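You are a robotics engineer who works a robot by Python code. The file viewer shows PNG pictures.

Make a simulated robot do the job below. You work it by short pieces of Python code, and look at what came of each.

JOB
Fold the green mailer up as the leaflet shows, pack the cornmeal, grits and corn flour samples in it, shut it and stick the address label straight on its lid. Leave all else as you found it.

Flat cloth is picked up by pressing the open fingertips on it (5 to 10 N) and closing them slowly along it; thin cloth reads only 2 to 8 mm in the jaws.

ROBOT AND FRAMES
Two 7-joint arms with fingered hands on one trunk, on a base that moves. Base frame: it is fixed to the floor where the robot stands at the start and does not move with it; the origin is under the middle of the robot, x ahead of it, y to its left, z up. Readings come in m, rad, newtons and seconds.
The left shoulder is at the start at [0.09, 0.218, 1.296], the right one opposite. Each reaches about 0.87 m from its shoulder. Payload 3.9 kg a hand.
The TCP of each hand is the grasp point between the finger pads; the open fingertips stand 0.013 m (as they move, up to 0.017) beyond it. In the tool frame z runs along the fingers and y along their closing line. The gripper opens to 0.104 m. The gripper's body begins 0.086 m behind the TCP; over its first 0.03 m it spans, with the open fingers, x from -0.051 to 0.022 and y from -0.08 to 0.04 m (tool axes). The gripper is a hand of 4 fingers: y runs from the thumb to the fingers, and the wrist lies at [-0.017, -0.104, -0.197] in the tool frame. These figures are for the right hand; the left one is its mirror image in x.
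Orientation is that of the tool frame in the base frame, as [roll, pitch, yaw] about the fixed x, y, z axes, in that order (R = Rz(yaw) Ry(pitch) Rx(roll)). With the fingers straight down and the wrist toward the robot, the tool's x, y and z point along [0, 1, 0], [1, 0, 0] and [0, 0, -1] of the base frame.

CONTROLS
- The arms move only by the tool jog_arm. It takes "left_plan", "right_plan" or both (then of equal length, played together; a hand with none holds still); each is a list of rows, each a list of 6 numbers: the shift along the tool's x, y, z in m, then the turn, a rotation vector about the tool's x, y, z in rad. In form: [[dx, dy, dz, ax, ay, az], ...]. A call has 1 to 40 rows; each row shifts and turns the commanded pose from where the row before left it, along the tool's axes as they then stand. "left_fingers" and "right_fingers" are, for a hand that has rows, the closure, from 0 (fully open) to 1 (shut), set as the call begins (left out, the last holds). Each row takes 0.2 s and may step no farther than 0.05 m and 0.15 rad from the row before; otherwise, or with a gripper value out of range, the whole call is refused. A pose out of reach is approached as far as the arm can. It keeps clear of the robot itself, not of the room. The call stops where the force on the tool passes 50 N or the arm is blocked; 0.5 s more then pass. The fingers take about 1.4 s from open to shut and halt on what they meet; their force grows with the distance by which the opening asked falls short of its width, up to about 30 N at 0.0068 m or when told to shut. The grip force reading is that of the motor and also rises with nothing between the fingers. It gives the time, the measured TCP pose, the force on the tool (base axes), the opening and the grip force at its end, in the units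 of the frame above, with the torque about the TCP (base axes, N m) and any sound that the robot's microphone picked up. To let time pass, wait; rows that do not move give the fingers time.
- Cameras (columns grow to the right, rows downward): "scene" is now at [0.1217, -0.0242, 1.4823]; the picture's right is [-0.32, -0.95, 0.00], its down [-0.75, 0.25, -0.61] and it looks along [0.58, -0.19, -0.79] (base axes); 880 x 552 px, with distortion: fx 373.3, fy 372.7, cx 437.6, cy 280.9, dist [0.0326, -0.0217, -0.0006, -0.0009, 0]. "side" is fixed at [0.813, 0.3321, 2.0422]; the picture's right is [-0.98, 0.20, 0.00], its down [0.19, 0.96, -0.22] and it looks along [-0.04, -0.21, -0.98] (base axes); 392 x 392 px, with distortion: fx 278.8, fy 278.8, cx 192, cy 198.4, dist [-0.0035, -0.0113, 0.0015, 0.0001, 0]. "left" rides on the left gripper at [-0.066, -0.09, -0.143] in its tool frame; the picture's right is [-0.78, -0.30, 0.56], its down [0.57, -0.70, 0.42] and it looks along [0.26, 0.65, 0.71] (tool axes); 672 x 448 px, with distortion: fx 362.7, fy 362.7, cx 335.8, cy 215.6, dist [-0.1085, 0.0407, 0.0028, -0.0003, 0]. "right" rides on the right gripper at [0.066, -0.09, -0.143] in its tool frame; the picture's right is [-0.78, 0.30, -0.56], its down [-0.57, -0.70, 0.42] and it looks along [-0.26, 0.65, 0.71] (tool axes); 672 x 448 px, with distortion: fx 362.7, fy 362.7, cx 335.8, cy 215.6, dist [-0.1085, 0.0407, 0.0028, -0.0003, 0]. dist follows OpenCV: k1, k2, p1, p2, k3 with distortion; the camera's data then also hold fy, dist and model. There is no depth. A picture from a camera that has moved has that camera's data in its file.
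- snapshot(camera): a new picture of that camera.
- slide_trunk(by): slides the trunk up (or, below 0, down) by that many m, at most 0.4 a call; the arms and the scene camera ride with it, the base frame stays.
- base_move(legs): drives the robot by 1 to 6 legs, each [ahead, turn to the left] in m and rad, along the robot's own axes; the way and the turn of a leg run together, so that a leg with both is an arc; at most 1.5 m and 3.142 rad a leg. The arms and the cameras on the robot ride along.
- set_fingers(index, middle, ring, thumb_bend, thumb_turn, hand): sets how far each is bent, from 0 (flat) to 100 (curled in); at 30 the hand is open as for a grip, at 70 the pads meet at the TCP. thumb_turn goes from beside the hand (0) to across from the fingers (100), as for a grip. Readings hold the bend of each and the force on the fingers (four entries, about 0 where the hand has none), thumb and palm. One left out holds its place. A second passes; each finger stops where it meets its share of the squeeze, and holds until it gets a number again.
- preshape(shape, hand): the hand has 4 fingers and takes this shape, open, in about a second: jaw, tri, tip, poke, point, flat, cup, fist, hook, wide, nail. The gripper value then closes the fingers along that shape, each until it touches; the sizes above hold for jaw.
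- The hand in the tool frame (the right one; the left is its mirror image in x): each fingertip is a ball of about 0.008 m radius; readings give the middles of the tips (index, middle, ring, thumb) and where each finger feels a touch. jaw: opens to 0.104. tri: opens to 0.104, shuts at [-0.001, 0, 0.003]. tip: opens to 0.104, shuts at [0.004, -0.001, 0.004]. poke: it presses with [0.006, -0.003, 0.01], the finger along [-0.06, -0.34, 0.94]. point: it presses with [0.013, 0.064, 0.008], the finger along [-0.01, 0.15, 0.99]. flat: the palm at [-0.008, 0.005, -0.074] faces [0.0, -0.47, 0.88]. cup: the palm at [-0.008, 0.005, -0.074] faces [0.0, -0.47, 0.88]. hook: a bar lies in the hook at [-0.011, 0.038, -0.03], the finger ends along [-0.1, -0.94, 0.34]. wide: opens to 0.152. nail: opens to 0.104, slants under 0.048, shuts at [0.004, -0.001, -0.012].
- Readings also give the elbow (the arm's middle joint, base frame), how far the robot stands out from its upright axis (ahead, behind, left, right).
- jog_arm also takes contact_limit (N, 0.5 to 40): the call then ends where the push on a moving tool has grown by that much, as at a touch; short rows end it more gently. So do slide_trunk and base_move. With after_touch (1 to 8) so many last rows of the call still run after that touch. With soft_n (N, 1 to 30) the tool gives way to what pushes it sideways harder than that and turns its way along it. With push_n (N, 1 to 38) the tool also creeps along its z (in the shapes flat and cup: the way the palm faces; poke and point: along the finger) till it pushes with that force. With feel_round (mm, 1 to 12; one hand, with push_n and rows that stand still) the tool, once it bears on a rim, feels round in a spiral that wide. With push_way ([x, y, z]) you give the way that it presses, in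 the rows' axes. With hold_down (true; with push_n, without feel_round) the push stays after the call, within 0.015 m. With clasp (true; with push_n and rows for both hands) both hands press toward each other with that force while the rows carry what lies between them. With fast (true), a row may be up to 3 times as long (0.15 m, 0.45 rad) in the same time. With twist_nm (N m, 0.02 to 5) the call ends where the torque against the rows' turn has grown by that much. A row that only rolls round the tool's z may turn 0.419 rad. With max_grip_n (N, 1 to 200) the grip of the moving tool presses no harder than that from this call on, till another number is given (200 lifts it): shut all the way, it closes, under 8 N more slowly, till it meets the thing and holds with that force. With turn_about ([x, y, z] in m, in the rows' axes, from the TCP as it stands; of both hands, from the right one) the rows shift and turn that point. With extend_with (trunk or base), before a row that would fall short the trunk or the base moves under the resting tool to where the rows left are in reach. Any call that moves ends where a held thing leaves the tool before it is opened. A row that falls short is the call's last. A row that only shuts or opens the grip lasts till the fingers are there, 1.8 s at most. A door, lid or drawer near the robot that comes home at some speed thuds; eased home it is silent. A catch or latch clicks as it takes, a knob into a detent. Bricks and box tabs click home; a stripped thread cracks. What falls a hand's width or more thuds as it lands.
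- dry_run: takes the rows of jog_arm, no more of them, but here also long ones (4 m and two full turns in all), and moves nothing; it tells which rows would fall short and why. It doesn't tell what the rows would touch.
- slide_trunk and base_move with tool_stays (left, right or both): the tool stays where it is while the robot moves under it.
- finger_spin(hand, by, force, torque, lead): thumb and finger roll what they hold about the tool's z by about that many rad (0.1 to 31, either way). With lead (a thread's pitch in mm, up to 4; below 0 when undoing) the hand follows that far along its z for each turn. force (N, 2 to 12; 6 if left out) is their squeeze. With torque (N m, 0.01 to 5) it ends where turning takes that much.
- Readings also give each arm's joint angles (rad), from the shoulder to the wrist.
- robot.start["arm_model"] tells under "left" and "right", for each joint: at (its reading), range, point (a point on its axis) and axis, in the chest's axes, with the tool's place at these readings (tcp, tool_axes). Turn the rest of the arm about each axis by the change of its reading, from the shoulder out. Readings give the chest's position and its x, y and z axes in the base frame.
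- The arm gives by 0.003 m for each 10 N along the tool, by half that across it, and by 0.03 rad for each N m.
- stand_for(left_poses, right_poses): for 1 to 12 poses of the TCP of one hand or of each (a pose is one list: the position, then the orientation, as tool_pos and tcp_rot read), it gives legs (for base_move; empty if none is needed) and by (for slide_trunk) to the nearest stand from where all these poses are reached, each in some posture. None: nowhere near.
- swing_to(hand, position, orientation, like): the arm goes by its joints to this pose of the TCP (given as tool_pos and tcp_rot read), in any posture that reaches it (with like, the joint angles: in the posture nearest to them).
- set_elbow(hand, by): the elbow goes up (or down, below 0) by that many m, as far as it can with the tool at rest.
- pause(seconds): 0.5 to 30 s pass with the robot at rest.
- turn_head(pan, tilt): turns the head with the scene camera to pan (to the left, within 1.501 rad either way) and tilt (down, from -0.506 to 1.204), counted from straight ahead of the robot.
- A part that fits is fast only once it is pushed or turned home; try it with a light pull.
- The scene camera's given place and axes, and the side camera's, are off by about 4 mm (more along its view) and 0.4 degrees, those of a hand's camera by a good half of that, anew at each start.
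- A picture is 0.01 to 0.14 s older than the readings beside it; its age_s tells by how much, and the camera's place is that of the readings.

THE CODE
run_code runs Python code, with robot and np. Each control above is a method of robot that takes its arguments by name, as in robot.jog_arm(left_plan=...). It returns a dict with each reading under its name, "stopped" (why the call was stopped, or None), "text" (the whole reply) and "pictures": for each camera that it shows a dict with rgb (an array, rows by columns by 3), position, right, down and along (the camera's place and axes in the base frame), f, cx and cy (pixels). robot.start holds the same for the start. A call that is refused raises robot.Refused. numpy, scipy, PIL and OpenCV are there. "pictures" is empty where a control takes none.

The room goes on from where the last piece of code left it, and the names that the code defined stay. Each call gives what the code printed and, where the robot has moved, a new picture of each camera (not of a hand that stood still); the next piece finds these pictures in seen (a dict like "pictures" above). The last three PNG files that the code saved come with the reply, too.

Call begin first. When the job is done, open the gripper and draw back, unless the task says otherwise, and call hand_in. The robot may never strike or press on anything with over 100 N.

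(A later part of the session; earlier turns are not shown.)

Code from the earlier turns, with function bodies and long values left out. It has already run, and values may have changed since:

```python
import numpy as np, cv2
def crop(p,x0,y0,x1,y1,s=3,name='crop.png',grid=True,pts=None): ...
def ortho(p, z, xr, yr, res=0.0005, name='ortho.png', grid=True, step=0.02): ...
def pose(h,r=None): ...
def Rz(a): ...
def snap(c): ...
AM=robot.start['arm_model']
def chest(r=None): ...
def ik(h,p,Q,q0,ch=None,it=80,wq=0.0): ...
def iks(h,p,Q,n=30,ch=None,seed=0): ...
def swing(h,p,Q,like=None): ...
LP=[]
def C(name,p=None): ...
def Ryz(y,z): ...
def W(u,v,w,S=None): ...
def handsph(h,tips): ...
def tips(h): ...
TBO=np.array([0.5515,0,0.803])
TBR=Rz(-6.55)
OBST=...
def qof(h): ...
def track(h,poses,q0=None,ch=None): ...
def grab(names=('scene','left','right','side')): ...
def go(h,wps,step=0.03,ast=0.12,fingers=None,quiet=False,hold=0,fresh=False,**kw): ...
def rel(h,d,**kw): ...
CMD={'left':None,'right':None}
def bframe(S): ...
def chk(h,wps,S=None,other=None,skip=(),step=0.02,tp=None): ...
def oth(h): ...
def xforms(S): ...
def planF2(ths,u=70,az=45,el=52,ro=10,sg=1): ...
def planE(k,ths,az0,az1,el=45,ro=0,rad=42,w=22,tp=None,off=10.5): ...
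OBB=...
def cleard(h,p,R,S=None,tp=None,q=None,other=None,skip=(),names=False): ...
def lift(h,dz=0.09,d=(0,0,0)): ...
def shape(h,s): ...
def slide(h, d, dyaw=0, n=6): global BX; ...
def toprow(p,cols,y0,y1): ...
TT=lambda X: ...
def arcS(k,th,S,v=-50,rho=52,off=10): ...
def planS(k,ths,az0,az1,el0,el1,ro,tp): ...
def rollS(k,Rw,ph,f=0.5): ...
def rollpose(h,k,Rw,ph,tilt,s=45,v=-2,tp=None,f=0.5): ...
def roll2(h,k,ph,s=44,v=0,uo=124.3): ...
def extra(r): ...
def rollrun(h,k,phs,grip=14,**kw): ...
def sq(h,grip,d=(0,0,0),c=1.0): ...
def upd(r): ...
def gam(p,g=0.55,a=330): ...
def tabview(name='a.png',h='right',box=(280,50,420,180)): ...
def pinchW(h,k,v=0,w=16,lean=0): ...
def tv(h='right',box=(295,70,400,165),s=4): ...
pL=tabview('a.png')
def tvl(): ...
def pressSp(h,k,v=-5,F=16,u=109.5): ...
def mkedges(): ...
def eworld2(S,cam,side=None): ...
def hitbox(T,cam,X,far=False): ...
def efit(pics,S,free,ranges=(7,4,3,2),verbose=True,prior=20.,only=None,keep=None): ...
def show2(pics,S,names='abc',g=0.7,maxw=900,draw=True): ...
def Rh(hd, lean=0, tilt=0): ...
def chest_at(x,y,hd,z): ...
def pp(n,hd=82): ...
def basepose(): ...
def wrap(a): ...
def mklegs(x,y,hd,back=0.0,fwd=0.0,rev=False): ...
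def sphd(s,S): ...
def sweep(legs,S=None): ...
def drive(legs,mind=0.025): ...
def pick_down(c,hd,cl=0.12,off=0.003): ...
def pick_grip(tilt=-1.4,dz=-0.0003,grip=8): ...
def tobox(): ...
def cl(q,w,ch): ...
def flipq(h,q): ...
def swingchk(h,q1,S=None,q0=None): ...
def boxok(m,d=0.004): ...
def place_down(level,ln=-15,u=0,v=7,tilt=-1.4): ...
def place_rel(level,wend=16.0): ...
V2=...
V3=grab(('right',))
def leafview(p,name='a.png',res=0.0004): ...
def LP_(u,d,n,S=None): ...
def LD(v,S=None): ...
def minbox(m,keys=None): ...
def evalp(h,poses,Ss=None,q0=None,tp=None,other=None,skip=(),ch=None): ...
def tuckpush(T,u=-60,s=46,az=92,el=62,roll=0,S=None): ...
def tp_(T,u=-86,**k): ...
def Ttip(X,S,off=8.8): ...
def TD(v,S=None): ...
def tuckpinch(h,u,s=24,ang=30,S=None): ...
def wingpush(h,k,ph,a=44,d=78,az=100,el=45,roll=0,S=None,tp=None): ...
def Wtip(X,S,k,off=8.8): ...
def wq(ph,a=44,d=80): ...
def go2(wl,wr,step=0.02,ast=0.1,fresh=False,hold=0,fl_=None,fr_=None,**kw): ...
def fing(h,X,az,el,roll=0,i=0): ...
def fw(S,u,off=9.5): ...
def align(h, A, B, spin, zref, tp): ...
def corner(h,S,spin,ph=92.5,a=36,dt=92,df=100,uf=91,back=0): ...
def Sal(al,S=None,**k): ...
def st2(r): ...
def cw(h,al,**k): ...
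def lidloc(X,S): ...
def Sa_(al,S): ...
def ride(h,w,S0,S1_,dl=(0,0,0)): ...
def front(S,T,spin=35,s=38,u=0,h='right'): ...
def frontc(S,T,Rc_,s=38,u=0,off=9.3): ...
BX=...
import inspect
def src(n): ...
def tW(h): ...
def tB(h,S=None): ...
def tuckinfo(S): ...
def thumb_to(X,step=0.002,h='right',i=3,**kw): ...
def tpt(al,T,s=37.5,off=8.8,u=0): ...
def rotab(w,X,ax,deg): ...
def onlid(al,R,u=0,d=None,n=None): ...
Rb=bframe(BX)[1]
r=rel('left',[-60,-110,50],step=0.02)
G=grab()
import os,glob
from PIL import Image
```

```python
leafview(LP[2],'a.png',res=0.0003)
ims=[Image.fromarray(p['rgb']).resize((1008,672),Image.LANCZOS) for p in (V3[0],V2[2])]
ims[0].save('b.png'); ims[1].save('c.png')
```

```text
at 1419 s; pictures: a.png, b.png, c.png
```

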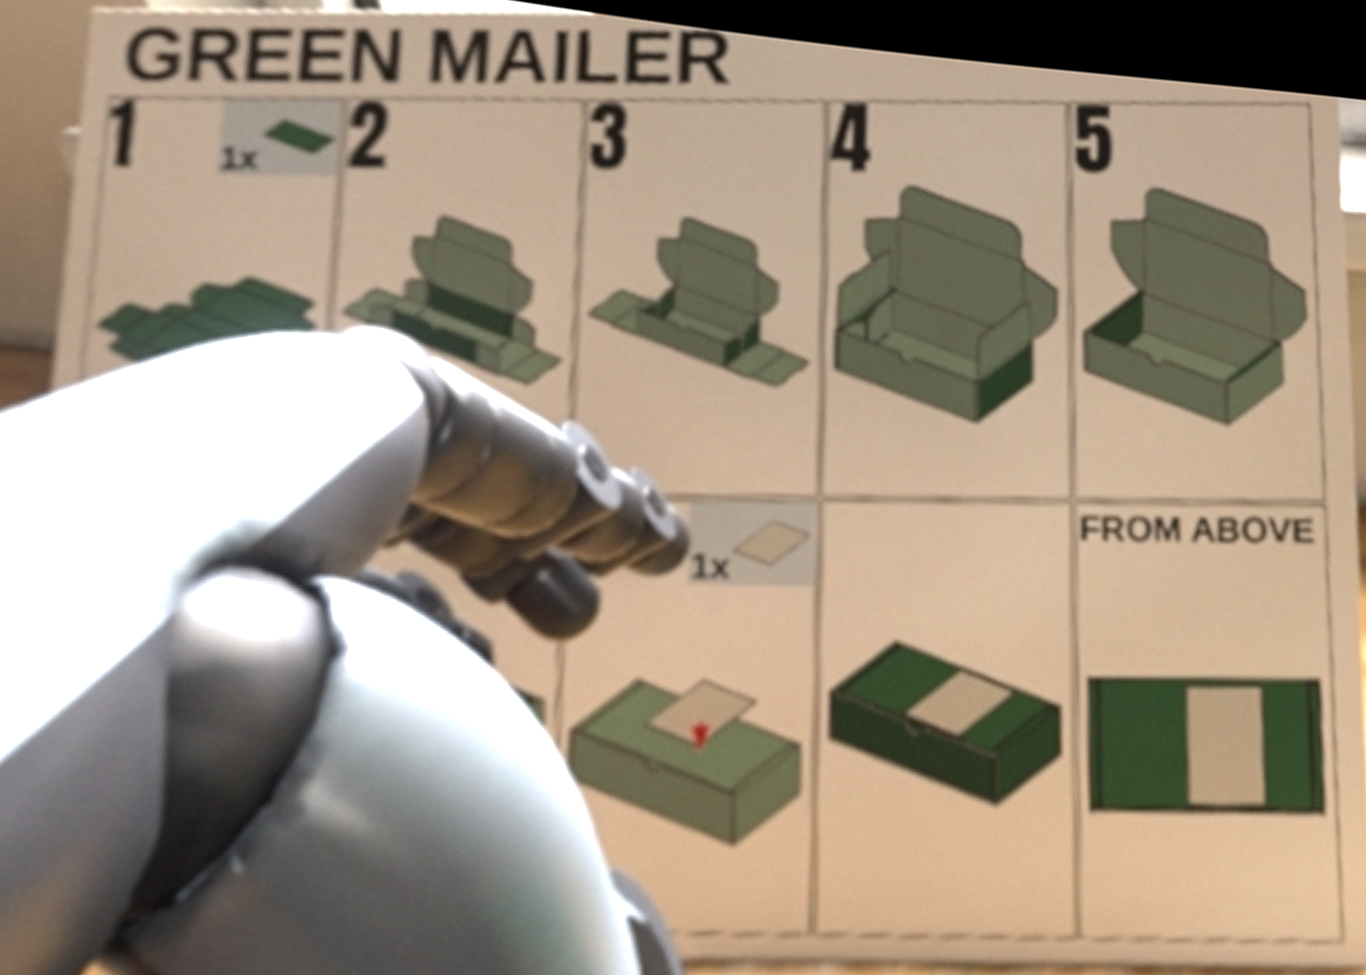

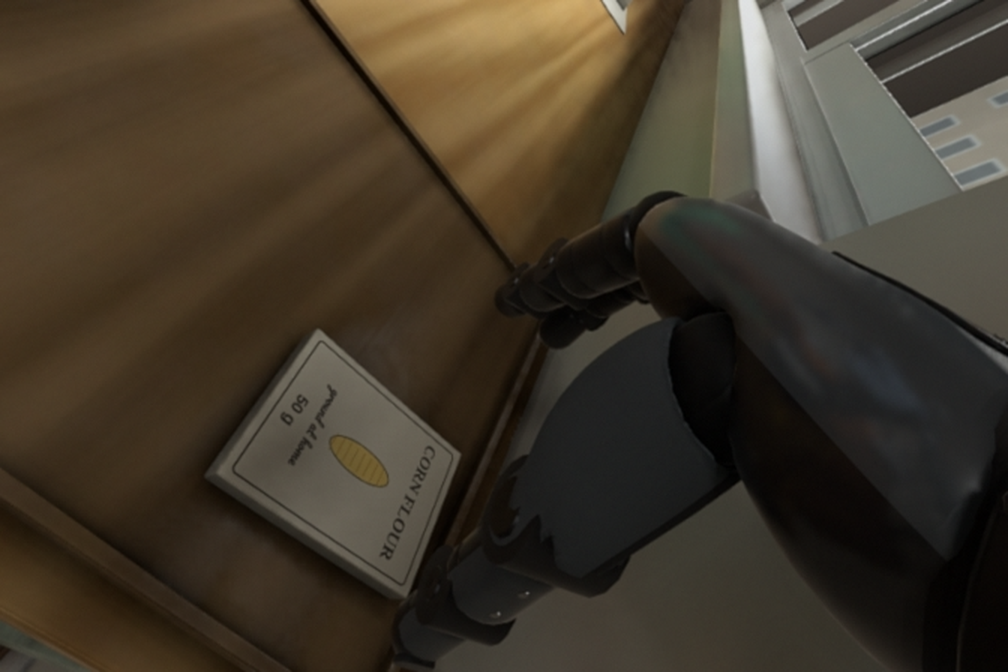

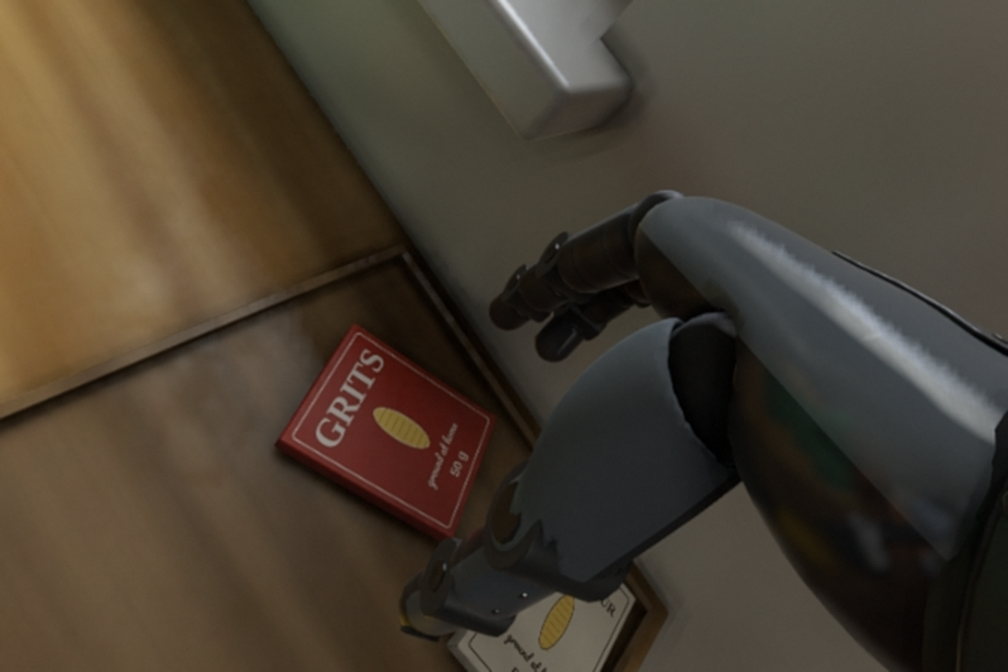

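```python
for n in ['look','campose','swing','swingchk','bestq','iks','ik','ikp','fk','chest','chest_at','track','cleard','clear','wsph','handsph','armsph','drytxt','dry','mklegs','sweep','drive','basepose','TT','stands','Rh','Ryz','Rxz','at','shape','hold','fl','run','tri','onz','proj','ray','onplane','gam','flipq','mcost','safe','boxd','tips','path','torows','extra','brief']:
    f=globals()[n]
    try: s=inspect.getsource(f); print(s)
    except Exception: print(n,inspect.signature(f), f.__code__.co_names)
crop(G[0],610,270,770,400,s=6,name='a.png')
```

```text
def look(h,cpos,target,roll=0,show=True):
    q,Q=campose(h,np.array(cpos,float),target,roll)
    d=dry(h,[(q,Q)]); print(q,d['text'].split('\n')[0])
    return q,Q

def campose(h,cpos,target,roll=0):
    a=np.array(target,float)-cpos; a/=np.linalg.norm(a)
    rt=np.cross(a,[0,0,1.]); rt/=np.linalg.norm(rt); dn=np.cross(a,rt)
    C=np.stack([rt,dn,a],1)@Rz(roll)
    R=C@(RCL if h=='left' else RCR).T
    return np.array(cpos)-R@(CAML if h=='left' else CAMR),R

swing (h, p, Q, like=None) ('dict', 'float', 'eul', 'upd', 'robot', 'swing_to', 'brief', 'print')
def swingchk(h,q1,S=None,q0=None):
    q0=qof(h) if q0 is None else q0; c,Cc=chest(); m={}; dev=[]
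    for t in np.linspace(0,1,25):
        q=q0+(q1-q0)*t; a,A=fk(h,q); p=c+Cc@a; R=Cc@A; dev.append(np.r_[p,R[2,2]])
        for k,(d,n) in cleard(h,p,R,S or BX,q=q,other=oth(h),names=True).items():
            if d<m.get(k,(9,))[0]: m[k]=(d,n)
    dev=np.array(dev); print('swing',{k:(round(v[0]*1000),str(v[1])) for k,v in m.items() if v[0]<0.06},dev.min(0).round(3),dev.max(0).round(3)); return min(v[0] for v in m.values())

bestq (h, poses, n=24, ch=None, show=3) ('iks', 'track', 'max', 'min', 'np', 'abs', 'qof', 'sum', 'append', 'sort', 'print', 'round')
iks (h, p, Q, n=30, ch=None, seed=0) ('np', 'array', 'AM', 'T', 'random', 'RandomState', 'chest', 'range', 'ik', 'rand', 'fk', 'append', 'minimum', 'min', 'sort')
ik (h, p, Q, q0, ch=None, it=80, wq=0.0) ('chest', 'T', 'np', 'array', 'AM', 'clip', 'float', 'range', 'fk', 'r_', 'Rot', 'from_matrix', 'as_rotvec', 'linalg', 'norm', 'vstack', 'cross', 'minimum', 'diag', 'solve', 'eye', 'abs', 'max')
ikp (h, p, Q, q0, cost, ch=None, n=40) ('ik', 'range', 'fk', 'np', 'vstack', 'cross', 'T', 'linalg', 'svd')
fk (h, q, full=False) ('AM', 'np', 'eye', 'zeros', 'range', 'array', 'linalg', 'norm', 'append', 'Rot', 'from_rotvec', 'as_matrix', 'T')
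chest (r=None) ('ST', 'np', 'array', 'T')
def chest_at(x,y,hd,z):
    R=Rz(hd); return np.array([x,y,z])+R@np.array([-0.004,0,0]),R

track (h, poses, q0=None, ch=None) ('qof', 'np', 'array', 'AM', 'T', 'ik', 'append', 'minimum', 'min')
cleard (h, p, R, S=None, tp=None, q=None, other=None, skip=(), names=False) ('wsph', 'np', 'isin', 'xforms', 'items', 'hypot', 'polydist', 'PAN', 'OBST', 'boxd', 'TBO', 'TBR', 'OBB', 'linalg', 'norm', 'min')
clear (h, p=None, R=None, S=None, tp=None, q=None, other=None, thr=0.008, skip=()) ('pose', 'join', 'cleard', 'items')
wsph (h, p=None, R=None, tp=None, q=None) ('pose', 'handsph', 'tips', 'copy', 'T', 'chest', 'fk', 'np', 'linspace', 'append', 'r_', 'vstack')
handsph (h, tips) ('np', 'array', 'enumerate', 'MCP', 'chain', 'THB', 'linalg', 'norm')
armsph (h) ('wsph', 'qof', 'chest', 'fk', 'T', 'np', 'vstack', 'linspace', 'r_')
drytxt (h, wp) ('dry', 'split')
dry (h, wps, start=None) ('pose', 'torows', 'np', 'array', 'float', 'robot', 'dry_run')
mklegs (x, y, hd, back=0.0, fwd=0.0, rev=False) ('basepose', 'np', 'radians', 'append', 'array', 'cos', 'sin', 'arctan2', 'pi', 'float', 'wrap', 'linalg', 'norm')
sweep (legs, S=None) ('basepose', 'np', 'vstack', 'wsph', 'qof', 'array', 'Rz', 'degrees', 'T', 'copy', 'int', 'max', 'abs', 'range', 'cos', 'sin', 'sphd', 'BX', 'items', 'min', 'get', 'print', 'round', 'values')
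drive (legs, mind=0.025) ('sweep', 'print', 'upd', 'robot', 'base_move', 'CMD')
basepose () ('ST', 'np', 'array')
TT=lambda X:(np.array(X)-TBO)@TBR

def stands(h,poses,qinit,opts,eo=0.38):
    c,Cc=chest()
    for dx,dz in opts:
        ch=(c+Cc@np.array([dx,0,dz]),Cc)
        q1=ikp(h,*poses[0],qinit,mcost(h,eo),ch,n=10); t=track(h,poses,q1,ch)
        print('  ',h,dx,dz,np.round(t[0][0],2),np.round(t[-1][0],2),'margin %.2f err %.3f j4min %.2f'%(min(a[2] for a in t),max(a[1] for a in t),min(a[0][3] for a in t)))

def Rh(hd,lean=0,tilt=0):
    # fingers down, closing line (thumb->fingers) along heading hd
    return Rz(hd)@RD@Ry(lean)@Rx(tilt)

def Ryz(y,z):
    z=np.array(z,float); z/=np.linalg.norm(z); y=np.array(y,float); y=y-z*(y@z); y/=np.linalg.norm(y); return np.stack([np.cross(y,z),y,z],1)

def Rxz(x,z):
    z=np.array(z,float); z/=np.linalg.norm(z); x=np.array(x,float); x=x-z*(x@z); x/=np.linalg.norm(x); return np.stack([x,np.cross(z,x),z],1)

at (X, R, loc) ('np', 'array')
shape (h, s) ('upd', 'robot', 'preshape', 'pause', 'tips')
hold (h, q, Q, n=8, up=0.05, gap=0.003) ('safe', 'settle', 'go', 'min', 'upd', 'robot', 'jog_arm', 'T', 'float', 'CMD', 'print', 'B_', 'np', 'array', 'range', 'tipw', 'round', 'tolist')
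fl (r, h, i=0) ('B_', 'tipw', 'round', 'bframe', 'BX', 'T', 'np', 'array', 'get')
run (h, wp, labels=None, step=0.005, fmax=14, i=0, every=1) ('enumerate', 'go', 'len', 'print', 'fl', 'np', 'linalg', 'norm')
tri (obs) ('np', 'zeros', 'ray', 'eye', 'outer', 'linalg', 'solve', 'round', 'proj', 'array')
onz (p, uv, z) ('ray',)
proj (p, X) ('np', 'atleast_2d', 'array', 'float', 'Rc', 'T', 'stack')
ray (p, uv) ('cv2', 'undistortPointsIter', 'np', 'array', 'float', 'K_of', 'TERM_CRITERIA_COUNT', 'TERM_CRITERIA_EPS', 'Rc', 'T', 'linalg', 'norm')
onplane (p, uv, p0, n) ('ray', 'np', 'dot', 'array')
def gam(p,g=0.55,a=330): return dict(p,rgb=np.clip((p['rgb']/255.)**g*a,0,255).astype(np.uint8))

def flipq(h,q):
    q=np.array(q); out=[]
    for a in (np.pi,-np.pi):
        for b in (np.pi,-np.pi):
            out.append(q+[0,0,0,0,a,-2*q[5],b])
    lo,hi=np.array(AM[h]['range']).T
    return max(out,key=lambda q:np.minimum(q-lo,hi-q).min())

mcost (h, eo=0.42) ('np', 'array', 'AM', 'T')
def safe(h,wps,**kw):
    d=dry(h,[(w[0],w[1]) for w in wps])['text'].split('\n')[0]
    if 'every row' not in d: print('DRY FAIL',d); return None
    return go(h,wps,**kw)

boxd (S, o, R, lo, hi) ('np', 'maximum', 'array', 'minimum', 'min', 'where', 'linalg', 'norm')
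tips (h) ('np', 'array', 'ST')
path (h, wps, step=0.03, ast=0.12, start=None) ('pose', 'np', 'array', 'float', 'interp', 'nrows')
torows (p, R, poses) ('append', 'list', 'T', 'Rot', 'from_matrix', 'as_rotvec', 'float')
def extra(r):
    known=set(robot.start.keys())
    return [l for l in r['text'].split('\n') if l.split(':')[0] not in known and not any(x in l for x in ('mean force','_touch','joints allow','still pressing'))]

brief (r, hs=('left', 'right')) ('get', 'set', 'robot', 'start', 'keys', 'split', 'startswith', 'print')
at 1419 s; pictures: a.png
```

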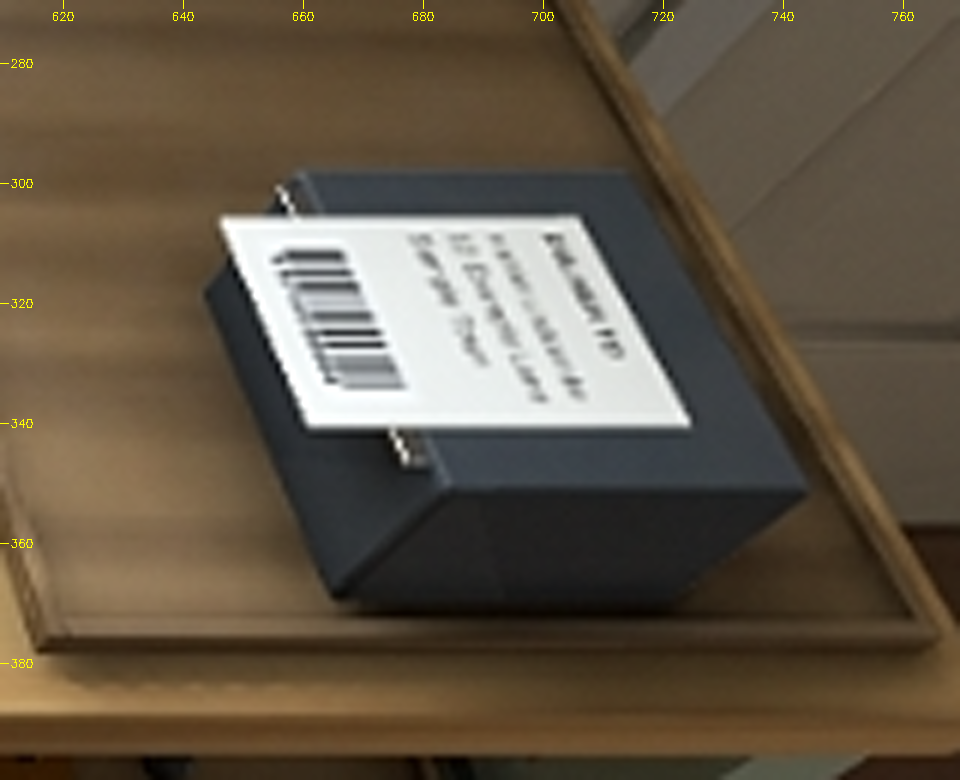

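```python
for h in ('left','right'): print(h,np.round(AM[h]['range'],2).tolist(),qof(h).round(2))
print(basepose(),chest()[0], TBO, TBR.round(3))
print({k:(np.round(v[0],3).tolist(),np.round(v[1],3).tolist()) for k,v in OBST.items()}); print(OBB.keys() if isinstance(OBB,dict) else OBB)
def Rup(hd,pitch=0,roll=0):
    # thumb on top, fingers pointing along heading hd, pitched down
    z=np.array([np.cos(np.radians(hd))*np.cos(np.radians(pitch)),np.sin(np.radians(hd))*np.cos(np.radians(pitch)),-np.sin(np.radians(pitch))])
    return Ryz([0,0,-1],z)@Rz(roll)
Lp=np.array([0.606,-0.405,0.886])
s=iks('right',Lp,Rup(-97),n=10); print(s[:2])
tj=np.array([[0.007,0.008,0.004],[-0.011,0.008,0.004],[-0.03,0.008,0],[0,-0.009,0.003]])
o=handsph('right',tj); print(type(o),len(o))
if isinstance(o,tuple):
    for a,b in zip(*o[:2]): print(b,np.round(a*1e3))
else: print(o)
```

```text
left [[-1.15, 2.97], [-0.4, 2.57], [-2.57, 2.57], [0.03, 2.51], [-2.86, 2.86], [-2.01, 2.01], [-3.0, 3.0]] [ 1.05  1.04 -1.29  1.58 -1.03  0.98  2.24]
right [[-1.15, 2.97], [-0.4, 2.57], [-2.57, 2.57], [0.03, 2.51], [-2.86, 2.86], [-2.01, 2.01], [-3.0, 3.0]] [-0.42  0.29 -0.92  2.34 -0.85 -1.04  1.1 ]
(array([0.1601, 0.0617]), -0.123) [0.1589 0.0635 1.2681] [0.5515 0.     0.8018] [[ 0.993  0.114  0.   ]
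 [-0.114  0.993 -0.   ]
 [-0.     0.     1.   ]]
{'table': ([0.0, -0.62, -0.8], [0.48, 1.4, 0.0]), 'sill': ([0.418, -0.361, 0.14], [0.7, 1.3, 0.183]), 'wall': ([0.48, -2.0, -0.8], [0.7, 2.0, 1.5]), 'tray': ([0.027, -0.615, 0.0], [0.456, -0.322, 0.014]), 'disp': ([0.043, -0.53, 0.0], [0.158, -0.42, 0.084]), 'label': ([0.062, -0.5, 0.08], [0.139, -0.387, 0.086])}
dict_keys(['leaf'])
[(np.float64(0.3108864594194094), array([ 0.2519,  0.113 , -0.1785,  1.2787, -0.7449, -1.6962, -1.3825]), array([ 0.3027, -0.2007,  0.9965])), (np.float64(0.30165451039283475), array([0.2253, 0.1028, 0.0636, 1.5657, 2.3007, 1.7055, 1.3999]), array([ 0.2951, -0.2048,  0.9945]))]
<class 'tuple'> 2
idx1 [ 11.  28. -80.  10.]
idx1 [ 11.  27. -71.  10.]
idx1 [ 10.  27. -62.  10.]
idx1 [ 10.  26. -53.  10.]
idx1 [  9.  26. -44.  10.]
idx1 [  9.  25. -35.  10.]
idx2 [  9.  25. -35.   9.]
idx2 [  9.  23. -27.   9.]
idx2 [  8.  20. -19.   9.]
idx2 [  8.  17. -12.   8.]
idx3 [  8.  17. -12.   8.]
idx3 [ 8. 14. -7.  8.]
idx3 [ 7. 12. -2.  8.]
idxT [7. 8. 4. 8.]
palm [ 11.  20. -84.  13.]
palm [ 10.   8. -90.  14.]
palm [  9.  -3. -95.  15.]
palm [   7.  -15. -101.   16.]
palm [   6.  -27. -107.   16.]
palm [   5.  -38. -112.   17.]
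palm [   4.  -50. -118.   18.]
mid1 [-11.  31. -79.  10.]
mid1 [-11.  30. -70.  10.]
mid1 [-11.  30. -61.  10.]
mid1 [-11.  29. -52.  10.]
mid1 [-11.  28. -43.  10.]
mid1 [-11.  27. -34.  10.]
mid2 [-11.  27. -34.   9.]
mid2 [-11.  24. -26.   9.]
mid2 [-11.  21. -19.   9.]
mid2 [-11.  18. -11.   8.]
mid3 [-11.  18. -11.   8.]
mid3 [-11.  15.  -6.   8.]
mid3 [-11.  12.  -2.   8.]
midT [-11.   8.   4.   8.]
palm [-11.  23. -83.  13.]
palm [-11.  11. -89.  14.]
palm [-11.  -1. -95.  15.]
palm [ -11.  -14. -100.   16.]
palm [ -11.  -26. -106.   16.]
palm [ -12.  -38. -112.   17.]
palm [ -12.  -50. -118.   18.]
ring1 [-33.  28. -80.  10.]
ring1 [-33.  29. -71.  10.]
ring1 [-32.  29. -62.  10.]
ring1 [-32.  30. -53.  10.]
ring1 [-32.  31. -44.  10.]
ring1 [-31.  32. -35.  10.]
ring2 [-31.  32. -35.   9.]
ring2 [-31.  28. -28.   9.]
ring2 [-31.  24. -20.   9.]
ring2 [-31.  21. -13.   8.]
ring3 [-31.  21. -13.   8.]
ring3 [-30.  17.  -9.   8.]
ring3 [-30.  13.  -5.   8.]
ringT [-30.   8.   0.   8.]
palm [-33.  20. -84.  13.]
palm [-32.   8. -90.  14.]
palm [-31.  -3. -95.  15.]
palm [ -30.  -15. -101.   16.]
palm [ -29.  -27. -107.   16.]
palm [ -28.  -38. -112.   17.]
palm [ -27.  -50. -118.   18.]
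th1 [ 10. -25. -98.  16.]
th1 [  9. -24. -89.  15.]
th1 [  8. -22. -79.  14.]
th1 [  7. -21. -70.  14.]
th1 [  6. -19. -60.  13.]
th1 [  5. -18. -51.  12.]
th2 [  5. -18. -51.  11.]
th2 [  4. -16. -40.  11.]
th2 [  3. -14. -30.  10.]
th2 [  2. -13. -19.  10.]
th3 [  2. -13. -19.  10.]
th3 [  2. -11. -13.   9.]
th3 [  1. -10.  -6.   8.]
thT [ 0. -9.  3.  8.]
flange [ -17.  -55. -132.   34.]
flange [ -17.  -68. -150.   34.]
wrist [ -17.  -85. -172.   42.]
wrist [ -17. -104. -197.   52.]
stalk [  10.  -70. -140.    9.]
stalk [  24.  -76. -143.    9.]
stalk [  38.  -82. -145.    9.]
stalk [  52.  -89. -148.    9.]
stalk [  66.  -95. -150.    9.]
cam [  68.  -94. -150.   20.]
cam [  70. -100. -156.   20.]
at 1419 s; pictures: none, as the robot has not moved
```

```python
def lblpath(hdp=-97):
    Rk=Rup(hdp); z=Rk[:,2]
    pick=(Lp,Rk); pre=(Lp-0.05*z,Rk); peel=(Lp-0.06*z+[0,0,0.03],Rk)
    Rpl=Rup(BX['yaw'],13); Xp=W(19,-47,92,BX)
    ps=[pre,pick,peel]
    for t in (0.25,0.5,0.75,1.0):
        ps.append(((1-t)*peel[0]+t*(Xp+[-0.01,0,0.06])+[0,0,0.03*np.sin(np.pi*t)],Rup(hdp+(BX['yaw']-hdp)*t,13*t)))
    ps+=[(Xp,Rpl),(Xp-Rb[:,1]*0.04,Rpl)]
    return ps
ps=lblpath()
for (x,y,hd,z) in [(0.16,0.062,-7,1.268),(0.10,0.062,-7,1.268),(0.16,0.0,-7,1.268),(0.10,0.0,-7,1.268),(0.10,0.062,-25,1.268),(0.14,0.1,-25,1.268),(0.16,0.062,-7,1.35),(0.10,0.062,-7,1.35)]:
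    ch=chest_at(x,y,np.radians(hd),z) if False else chest_at(x,y,hd,z)
    out=[]
    for mg,q,el in iks('right',*ps[0],n=12,ch=ch)[:8]:
        t=track('right',ps,q,ch); out.append((min(a[2] for a in t),max(a[1] for a in t),t[1][0],t[-2][0]))
    out.sort(key=lambda o:-(o[0]-20*o[1]))
    print((x,y,hd,z)); 
    for o in out[:2]: print('   m %.2f e %.3f'%o[:2],o[2].round(2),o[3].round(2))
```

```text
(0.16, 0.062, -7, 1.268)
   m 0.20 e 0.000 [ 0.27  0.09 -0.16  1.26 -0.77 -1.69 -1.39] [-0.15  0.16 -1.    1.96 -0.61 -1.34 -2.16]
   m 0.19 e 0.000 [ 0.24 -0.05  0.19  1.57  2.15  1.61  1.33] [-0.3   0.04 -0.64  2.15  2.67  1.26  0.5 ]
(0.1, 0.062, -7, 1.268)
   m 0.27 e 0.000 [ 0.49  0.06 -0.1   0.95 -0.77 -1.61 -1.33] [-0.08 -0.   -0.85  1.8  -0.57 -1.28 -2.29]
   m 0.26 e 0.000 [ 0.49  0.08 -0.13  0.95 -0.74 -1.62 -1.33] [-0.05  0.03 -0.87  1.81 -0.55 -1.29 -2.26]
(0.16, 0.0, -7, 1.268)
   m 0.14 e 0.000 [ 0.26 -0.01 -0.21  1.26 -0.85 -1.75 -1.34] [-0.1   0.02 -1.08  1.8  -0.68 -1.38 -2.09]
   m 0.12 e 0.000 [ 0.26  0.02 -0.25  1.26 -0.8  -1.77 -1.33] [-0.05  0.05 -1.11  1.81 -0.63 -1.41 -2.04]
(0.1, 0.0, -7, 1.268)
   m 0.20 e 0.000 [ 0.49 -0.02 -0.16  0.95 -0.8  -1.69 -1.28] [-0.   -0.1  -0.94  1.65 -0.63 -1.32 -2.18]
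   m 0.20 e 0.000 [ 0.49 -0.02 -0.17  0.95 -0.79 -1.7  -1.27] [ 0.   -0.1  -0.95  1.65 -0.62 -1.32 -2.17]
(0.1, 0.062, -25, 1.268)
   m 0.15 e 0.000 [ 1.01  0.01 -1.24  0.45  0.29 -1.53 -1.  ] [ 0.81  0.24 -1.55  1.72  0.08 -1.35 -1.61]
   m 0.02 e 0.000 [ 0.88 -0.24  0.34  0.68  1.9   1.42  1.58] [-0.19 -0.33 -0.65  1.76  2.64  1.11  0.19]
(0.14, 0.1, -25, 1.268)
   m 0.23 e 0.000 [ 0.68 -0.07 -0.31  0.68 -0.72 -1.51 -1.29] [-0.06 -0.01 -1.03  1.78 -0.51 -1.22 -2.42]
   m 0.12 e 0.000 [ 0.89  0.31 -1.24  0.91  0.27 -1.66 -0.96] [ 0.83  0.42 -1.64  1.91  0.05 -1.36 -1.52]
(0.16, 0.062, -7, 1.35)
   m 0.35 e 0.000 [ 0.31  0.09 -0.19  0.96 -0.74 -1.52 -1.19] [-0.19  0.14 -0.97  1.72 -0.68 -1.11 -2.05]
   m 0.29 e 0.000 [ 0.32  0.18 -0.34  0.99 -0.59 -1.58 -1.14] [-0.05  0.26 -1.08  1.74 -0.58 -1.19 -1.9 ]
(0.1, 0.062, -7, 1.35)
   m 0.35 e 0.000 [ 0.6   0.08 -0.21  0.54 -0.66 -1.43 -1.09] [-0.05  0.05 -0.87  1.58 -0.59 -1.08 -2.11]
   m 0.32 e 0.000 [ 0.6   0.07 -0.17  0.54 -0.7  -1.42 -1.09] [-0.09  0.01 -0.84  1.57 -0.62 -1.06 -2.15]
at 1419 s; pictures: none, as the robot has not moved
```

```python
r=upd(robot.slide_trunk(by=0.08)); CMD.clear() if isinstance(CMD,dict) else None
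print(r['stopped'],chest()[0],[np.round(pose(h)[0],3) for h in ('left','right')])
Pf=(np.array([0.585,-0.20,1.06]),Rup(-50,10))
c=iks('right',*Pf,n=20)
for mg,q,el in c[:6]: print(round(mg,2),q.round(2),el.round(2))
qf=ik('right',*Pf,np.array([0.1,0.15,-0.55,1.5,-0.7,-1.3,-1.6]))[0]; print(qf.round(2))
swingchk('right',qf)
```

```text
None [0.1604 0.064  1.3469] [array([0.644, 0.068, 1.056]), array([ 0.55 , -0.025,  1.053])]
0.29 [-0.21 -0.11 -0.6   2.07 -0.9  -1.61 -2.1 ] [ 0.17 -0.11  1.06]
0.2 [-0.04  0.2  -0.72  2.12 -0.64 -1.81 -1.87] [ 0.21 -0.21  1.06]
0.19 [ 2.12  0.5  -2.37  2.06 -1.9   1.09  2.72] [ 0.48 -0.19  1.51]
0.17 [-0.19  0.   -0.36  2.34  2.45  1.69  0.78] [ 0.18 -0.15  1.06]
0.16 [-0.01  0.26 -0.75  2.13 -0.59 -1.85 -1.81] [ 0.22 -0.22  1.06]
0.16 [-0.3  -0.21 -0.35  2.35  2.32  1.54  0.65] [ 0.16 -0.09  1.07]
[-0.1   0.09 -0.67  2.1  -0.74 -1.74 -1.96]
swing {} [ 0.55  -0.2    1.027 -0.927] [ 0.585 -0.024  1.06  -0.166]
at 1421 s; pictures: scene, right, left, side
```

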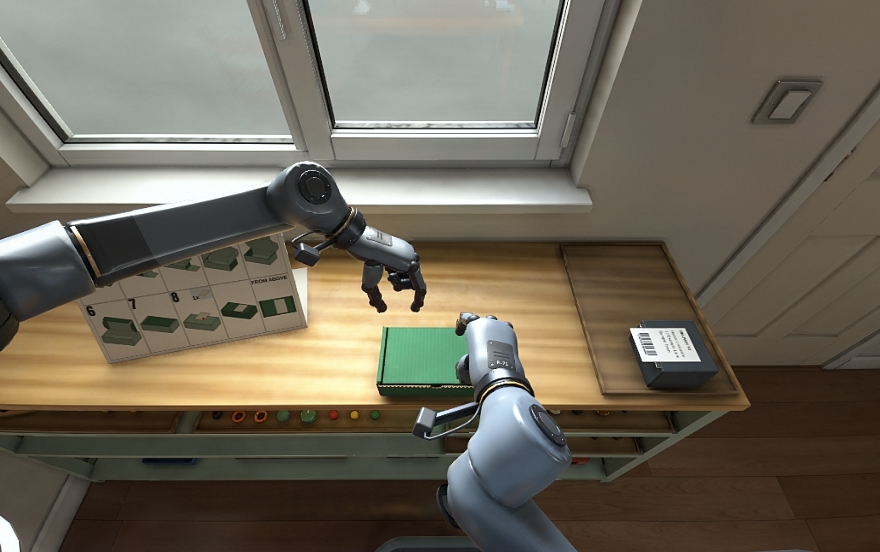

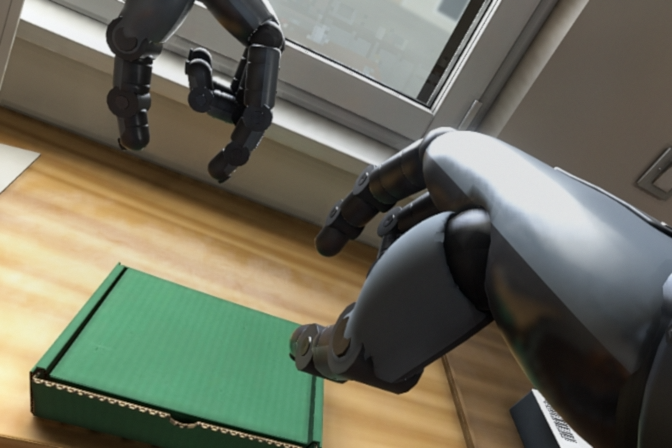

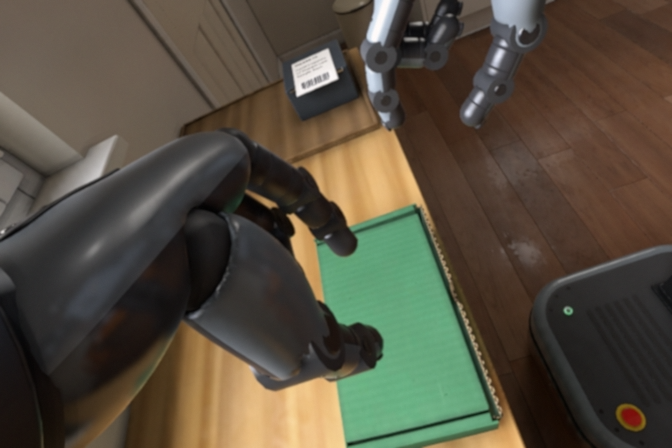

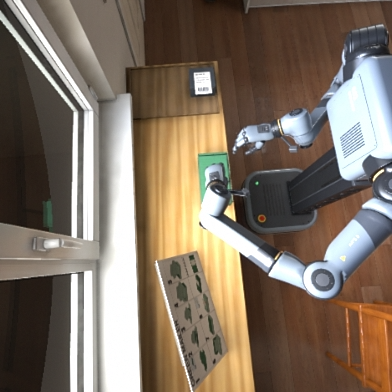

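```python
Pf=(np.array([0.62,-0.30,1.0]),Rup(-65,22))
qf=ik('right',*Pf,np.array([0.1,0.15,-0.55,1.5,-0.7,-1.3,-1.6]))[0]; print(qf.round(2))
d=swingchk('right',qf)
if d>0.04:
    shape('right','jaw')
    r=swing('right',*Pf,like=[float(x) for x in qf]); CMD.clear()
    r=go('right',[Pf],fingers=0.6,hold=6,fresh=True,quiet=True)
    print(qof('right').round(2),tips('right').round(4),r['right_opening'] if 'right_opening' in r else [k for k in r if 'open' in k])
G=grab()
Image.fromarray(G[2]['rgb']).resize((1008,672),Image.LANCZOS).save('a.png')
```

```text
[ 0.06  0.08 -0.31  1.86 -0.44 -1.75 -1.91]
swing {} [ 0.55  -0.3    1.    -0.932] [ 0.62  -0.024  1.052 -0.333]
t 1426.3 stopped: None
 right pos [0.6202, -0.2993, 1.0003] rot [-1.957, 0.004, -2.704] F [1.3, 1.1, 0.4] T [0.01, -0.01, 0.02] gap 0.0946 ff [0.1, 0.0, 0.1, 0.0, 0.1, 0.0]
[0.063, 0.106, -0.325, 1.873, -0.412, -1.754, -1.885] [0.2459, -0.1905, 1.0606]
[ 0.07  0.13 -0.34  1.87 -0.4  -1.76 -1.87] [[ 0.0093  0.0254  0.0052]
 [-0.011   0.0295  0.0038]
 [-0.0319  0.0294  0.0005]
 [-0.0003 -0.0273  0.0017]] []
at 1428 s; pictures: scene, right, side, a.png
```

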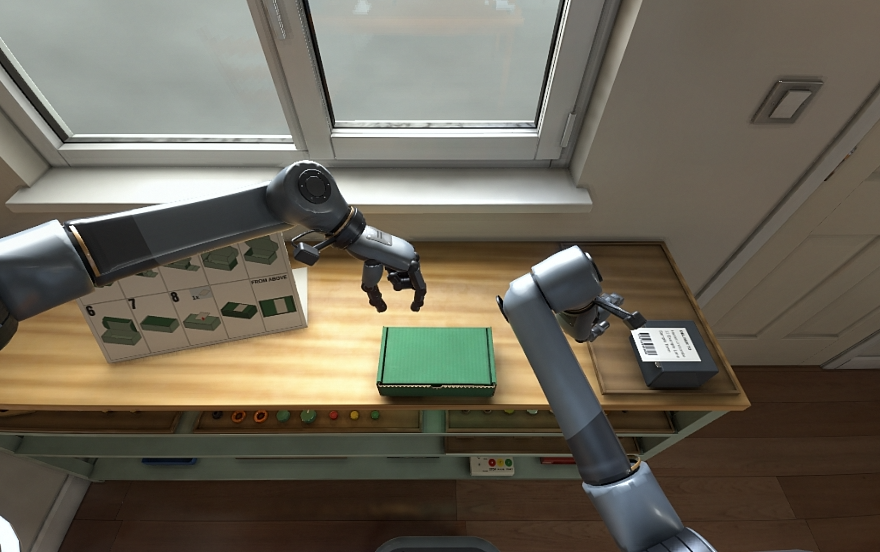

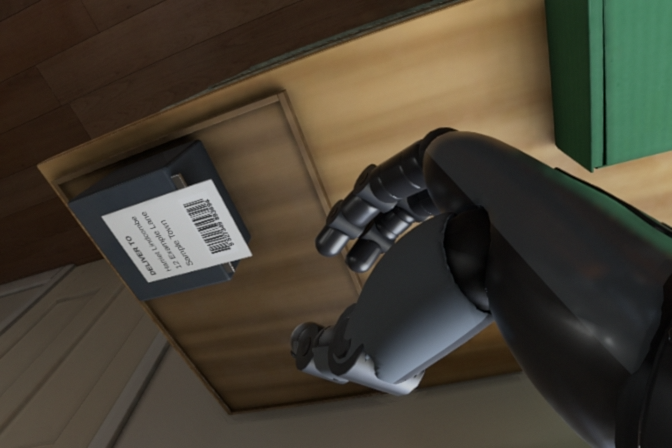

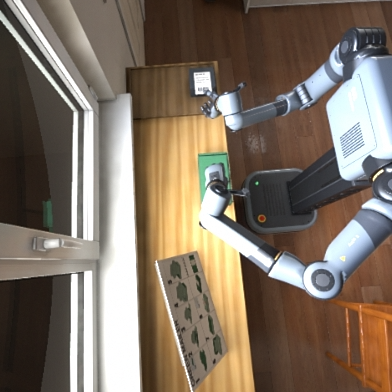

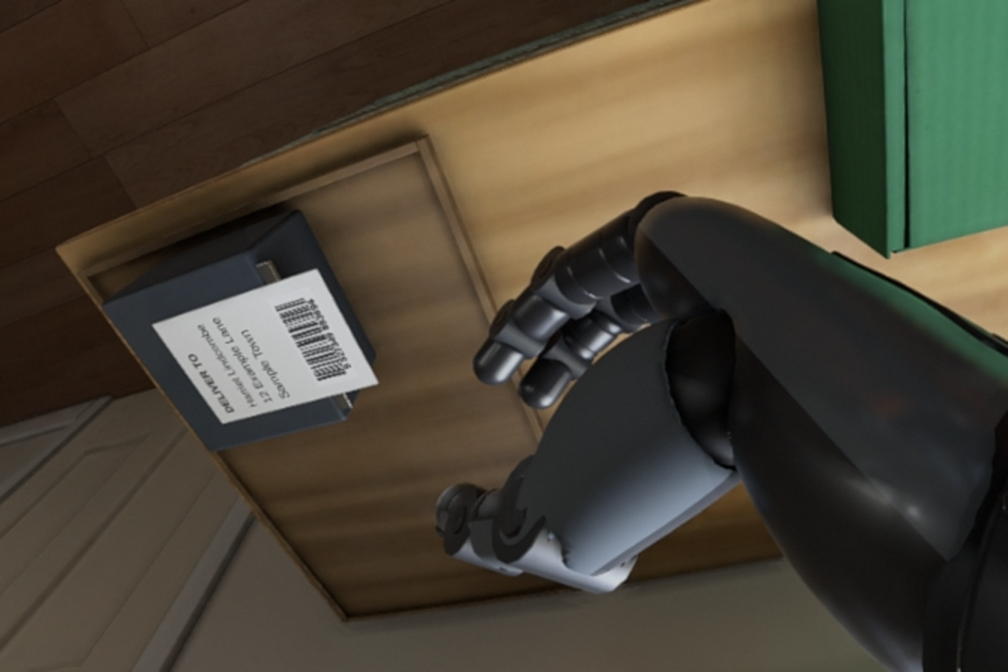

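```python
import cv2
from scipy.ndimage import map_coordinates, gaussian_filter
LV=[G[2],G[0]]
P1=(np.array([0.60,-0.36,0.97]),Rup(-90,15))
m=chk('right',[P1],BX,oth('right'))
if m['ok']:
    r=go('right',[P1],step=0.015,ast=0.08,hold=3,quiet=True); LV.append(snap('right'))
Rk=Rup(-97); P2=(Lp-0.045*Rk[:,2]+[0,0,0.005],Rk)
m=chk('right',[P2],BX,oth('right')); print({k:(round(v[0]*1e3),v[1]) for k,v in m.items() if k!='ok' and v[0]<0.06})
if m['ok']:
    r=go('right',[P2],step=0.012,ast=0.06,hold=3,quiet=True,contact_limit=4); LV.append(snap('right')); print(r['stopped'],qof('right').round(2))
Image.fromarray(LV[-1]['rgb']).resize((1344,896),Image.LANCZOS).save('a.png')
Image.fromarray(LV[-2]['rgb']).resize((1008,672),Image.LANCZOS).save('b.png')
```

```text
chk right  | every row is in reach
chk right tray/ring1:22 | every row is in reach
{'FR': (55, np.str_('fore')), 'BR': (53, np.str_('fore')), 'R': (45, np.str_('fore')), 'Rs': (45, np.str_('fore')), 'Ri': (46, np.str_('fore')), 'lid': (49, np.str_('fore')), 'WR': (49, np.str_('fore')), 'table': (34, np.str_('ring1')), 'tray': (22, np.str_('ring1')), 'disp': (57, np.str_('idxT')), 'label': (25, np.str_('idxT'))}
None [ 0.32  0.16 -0.43  1.03 -0.55 -1.67 -1.09]
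at 1434 s; pictures: scene, right, side, a.png, b.png
```

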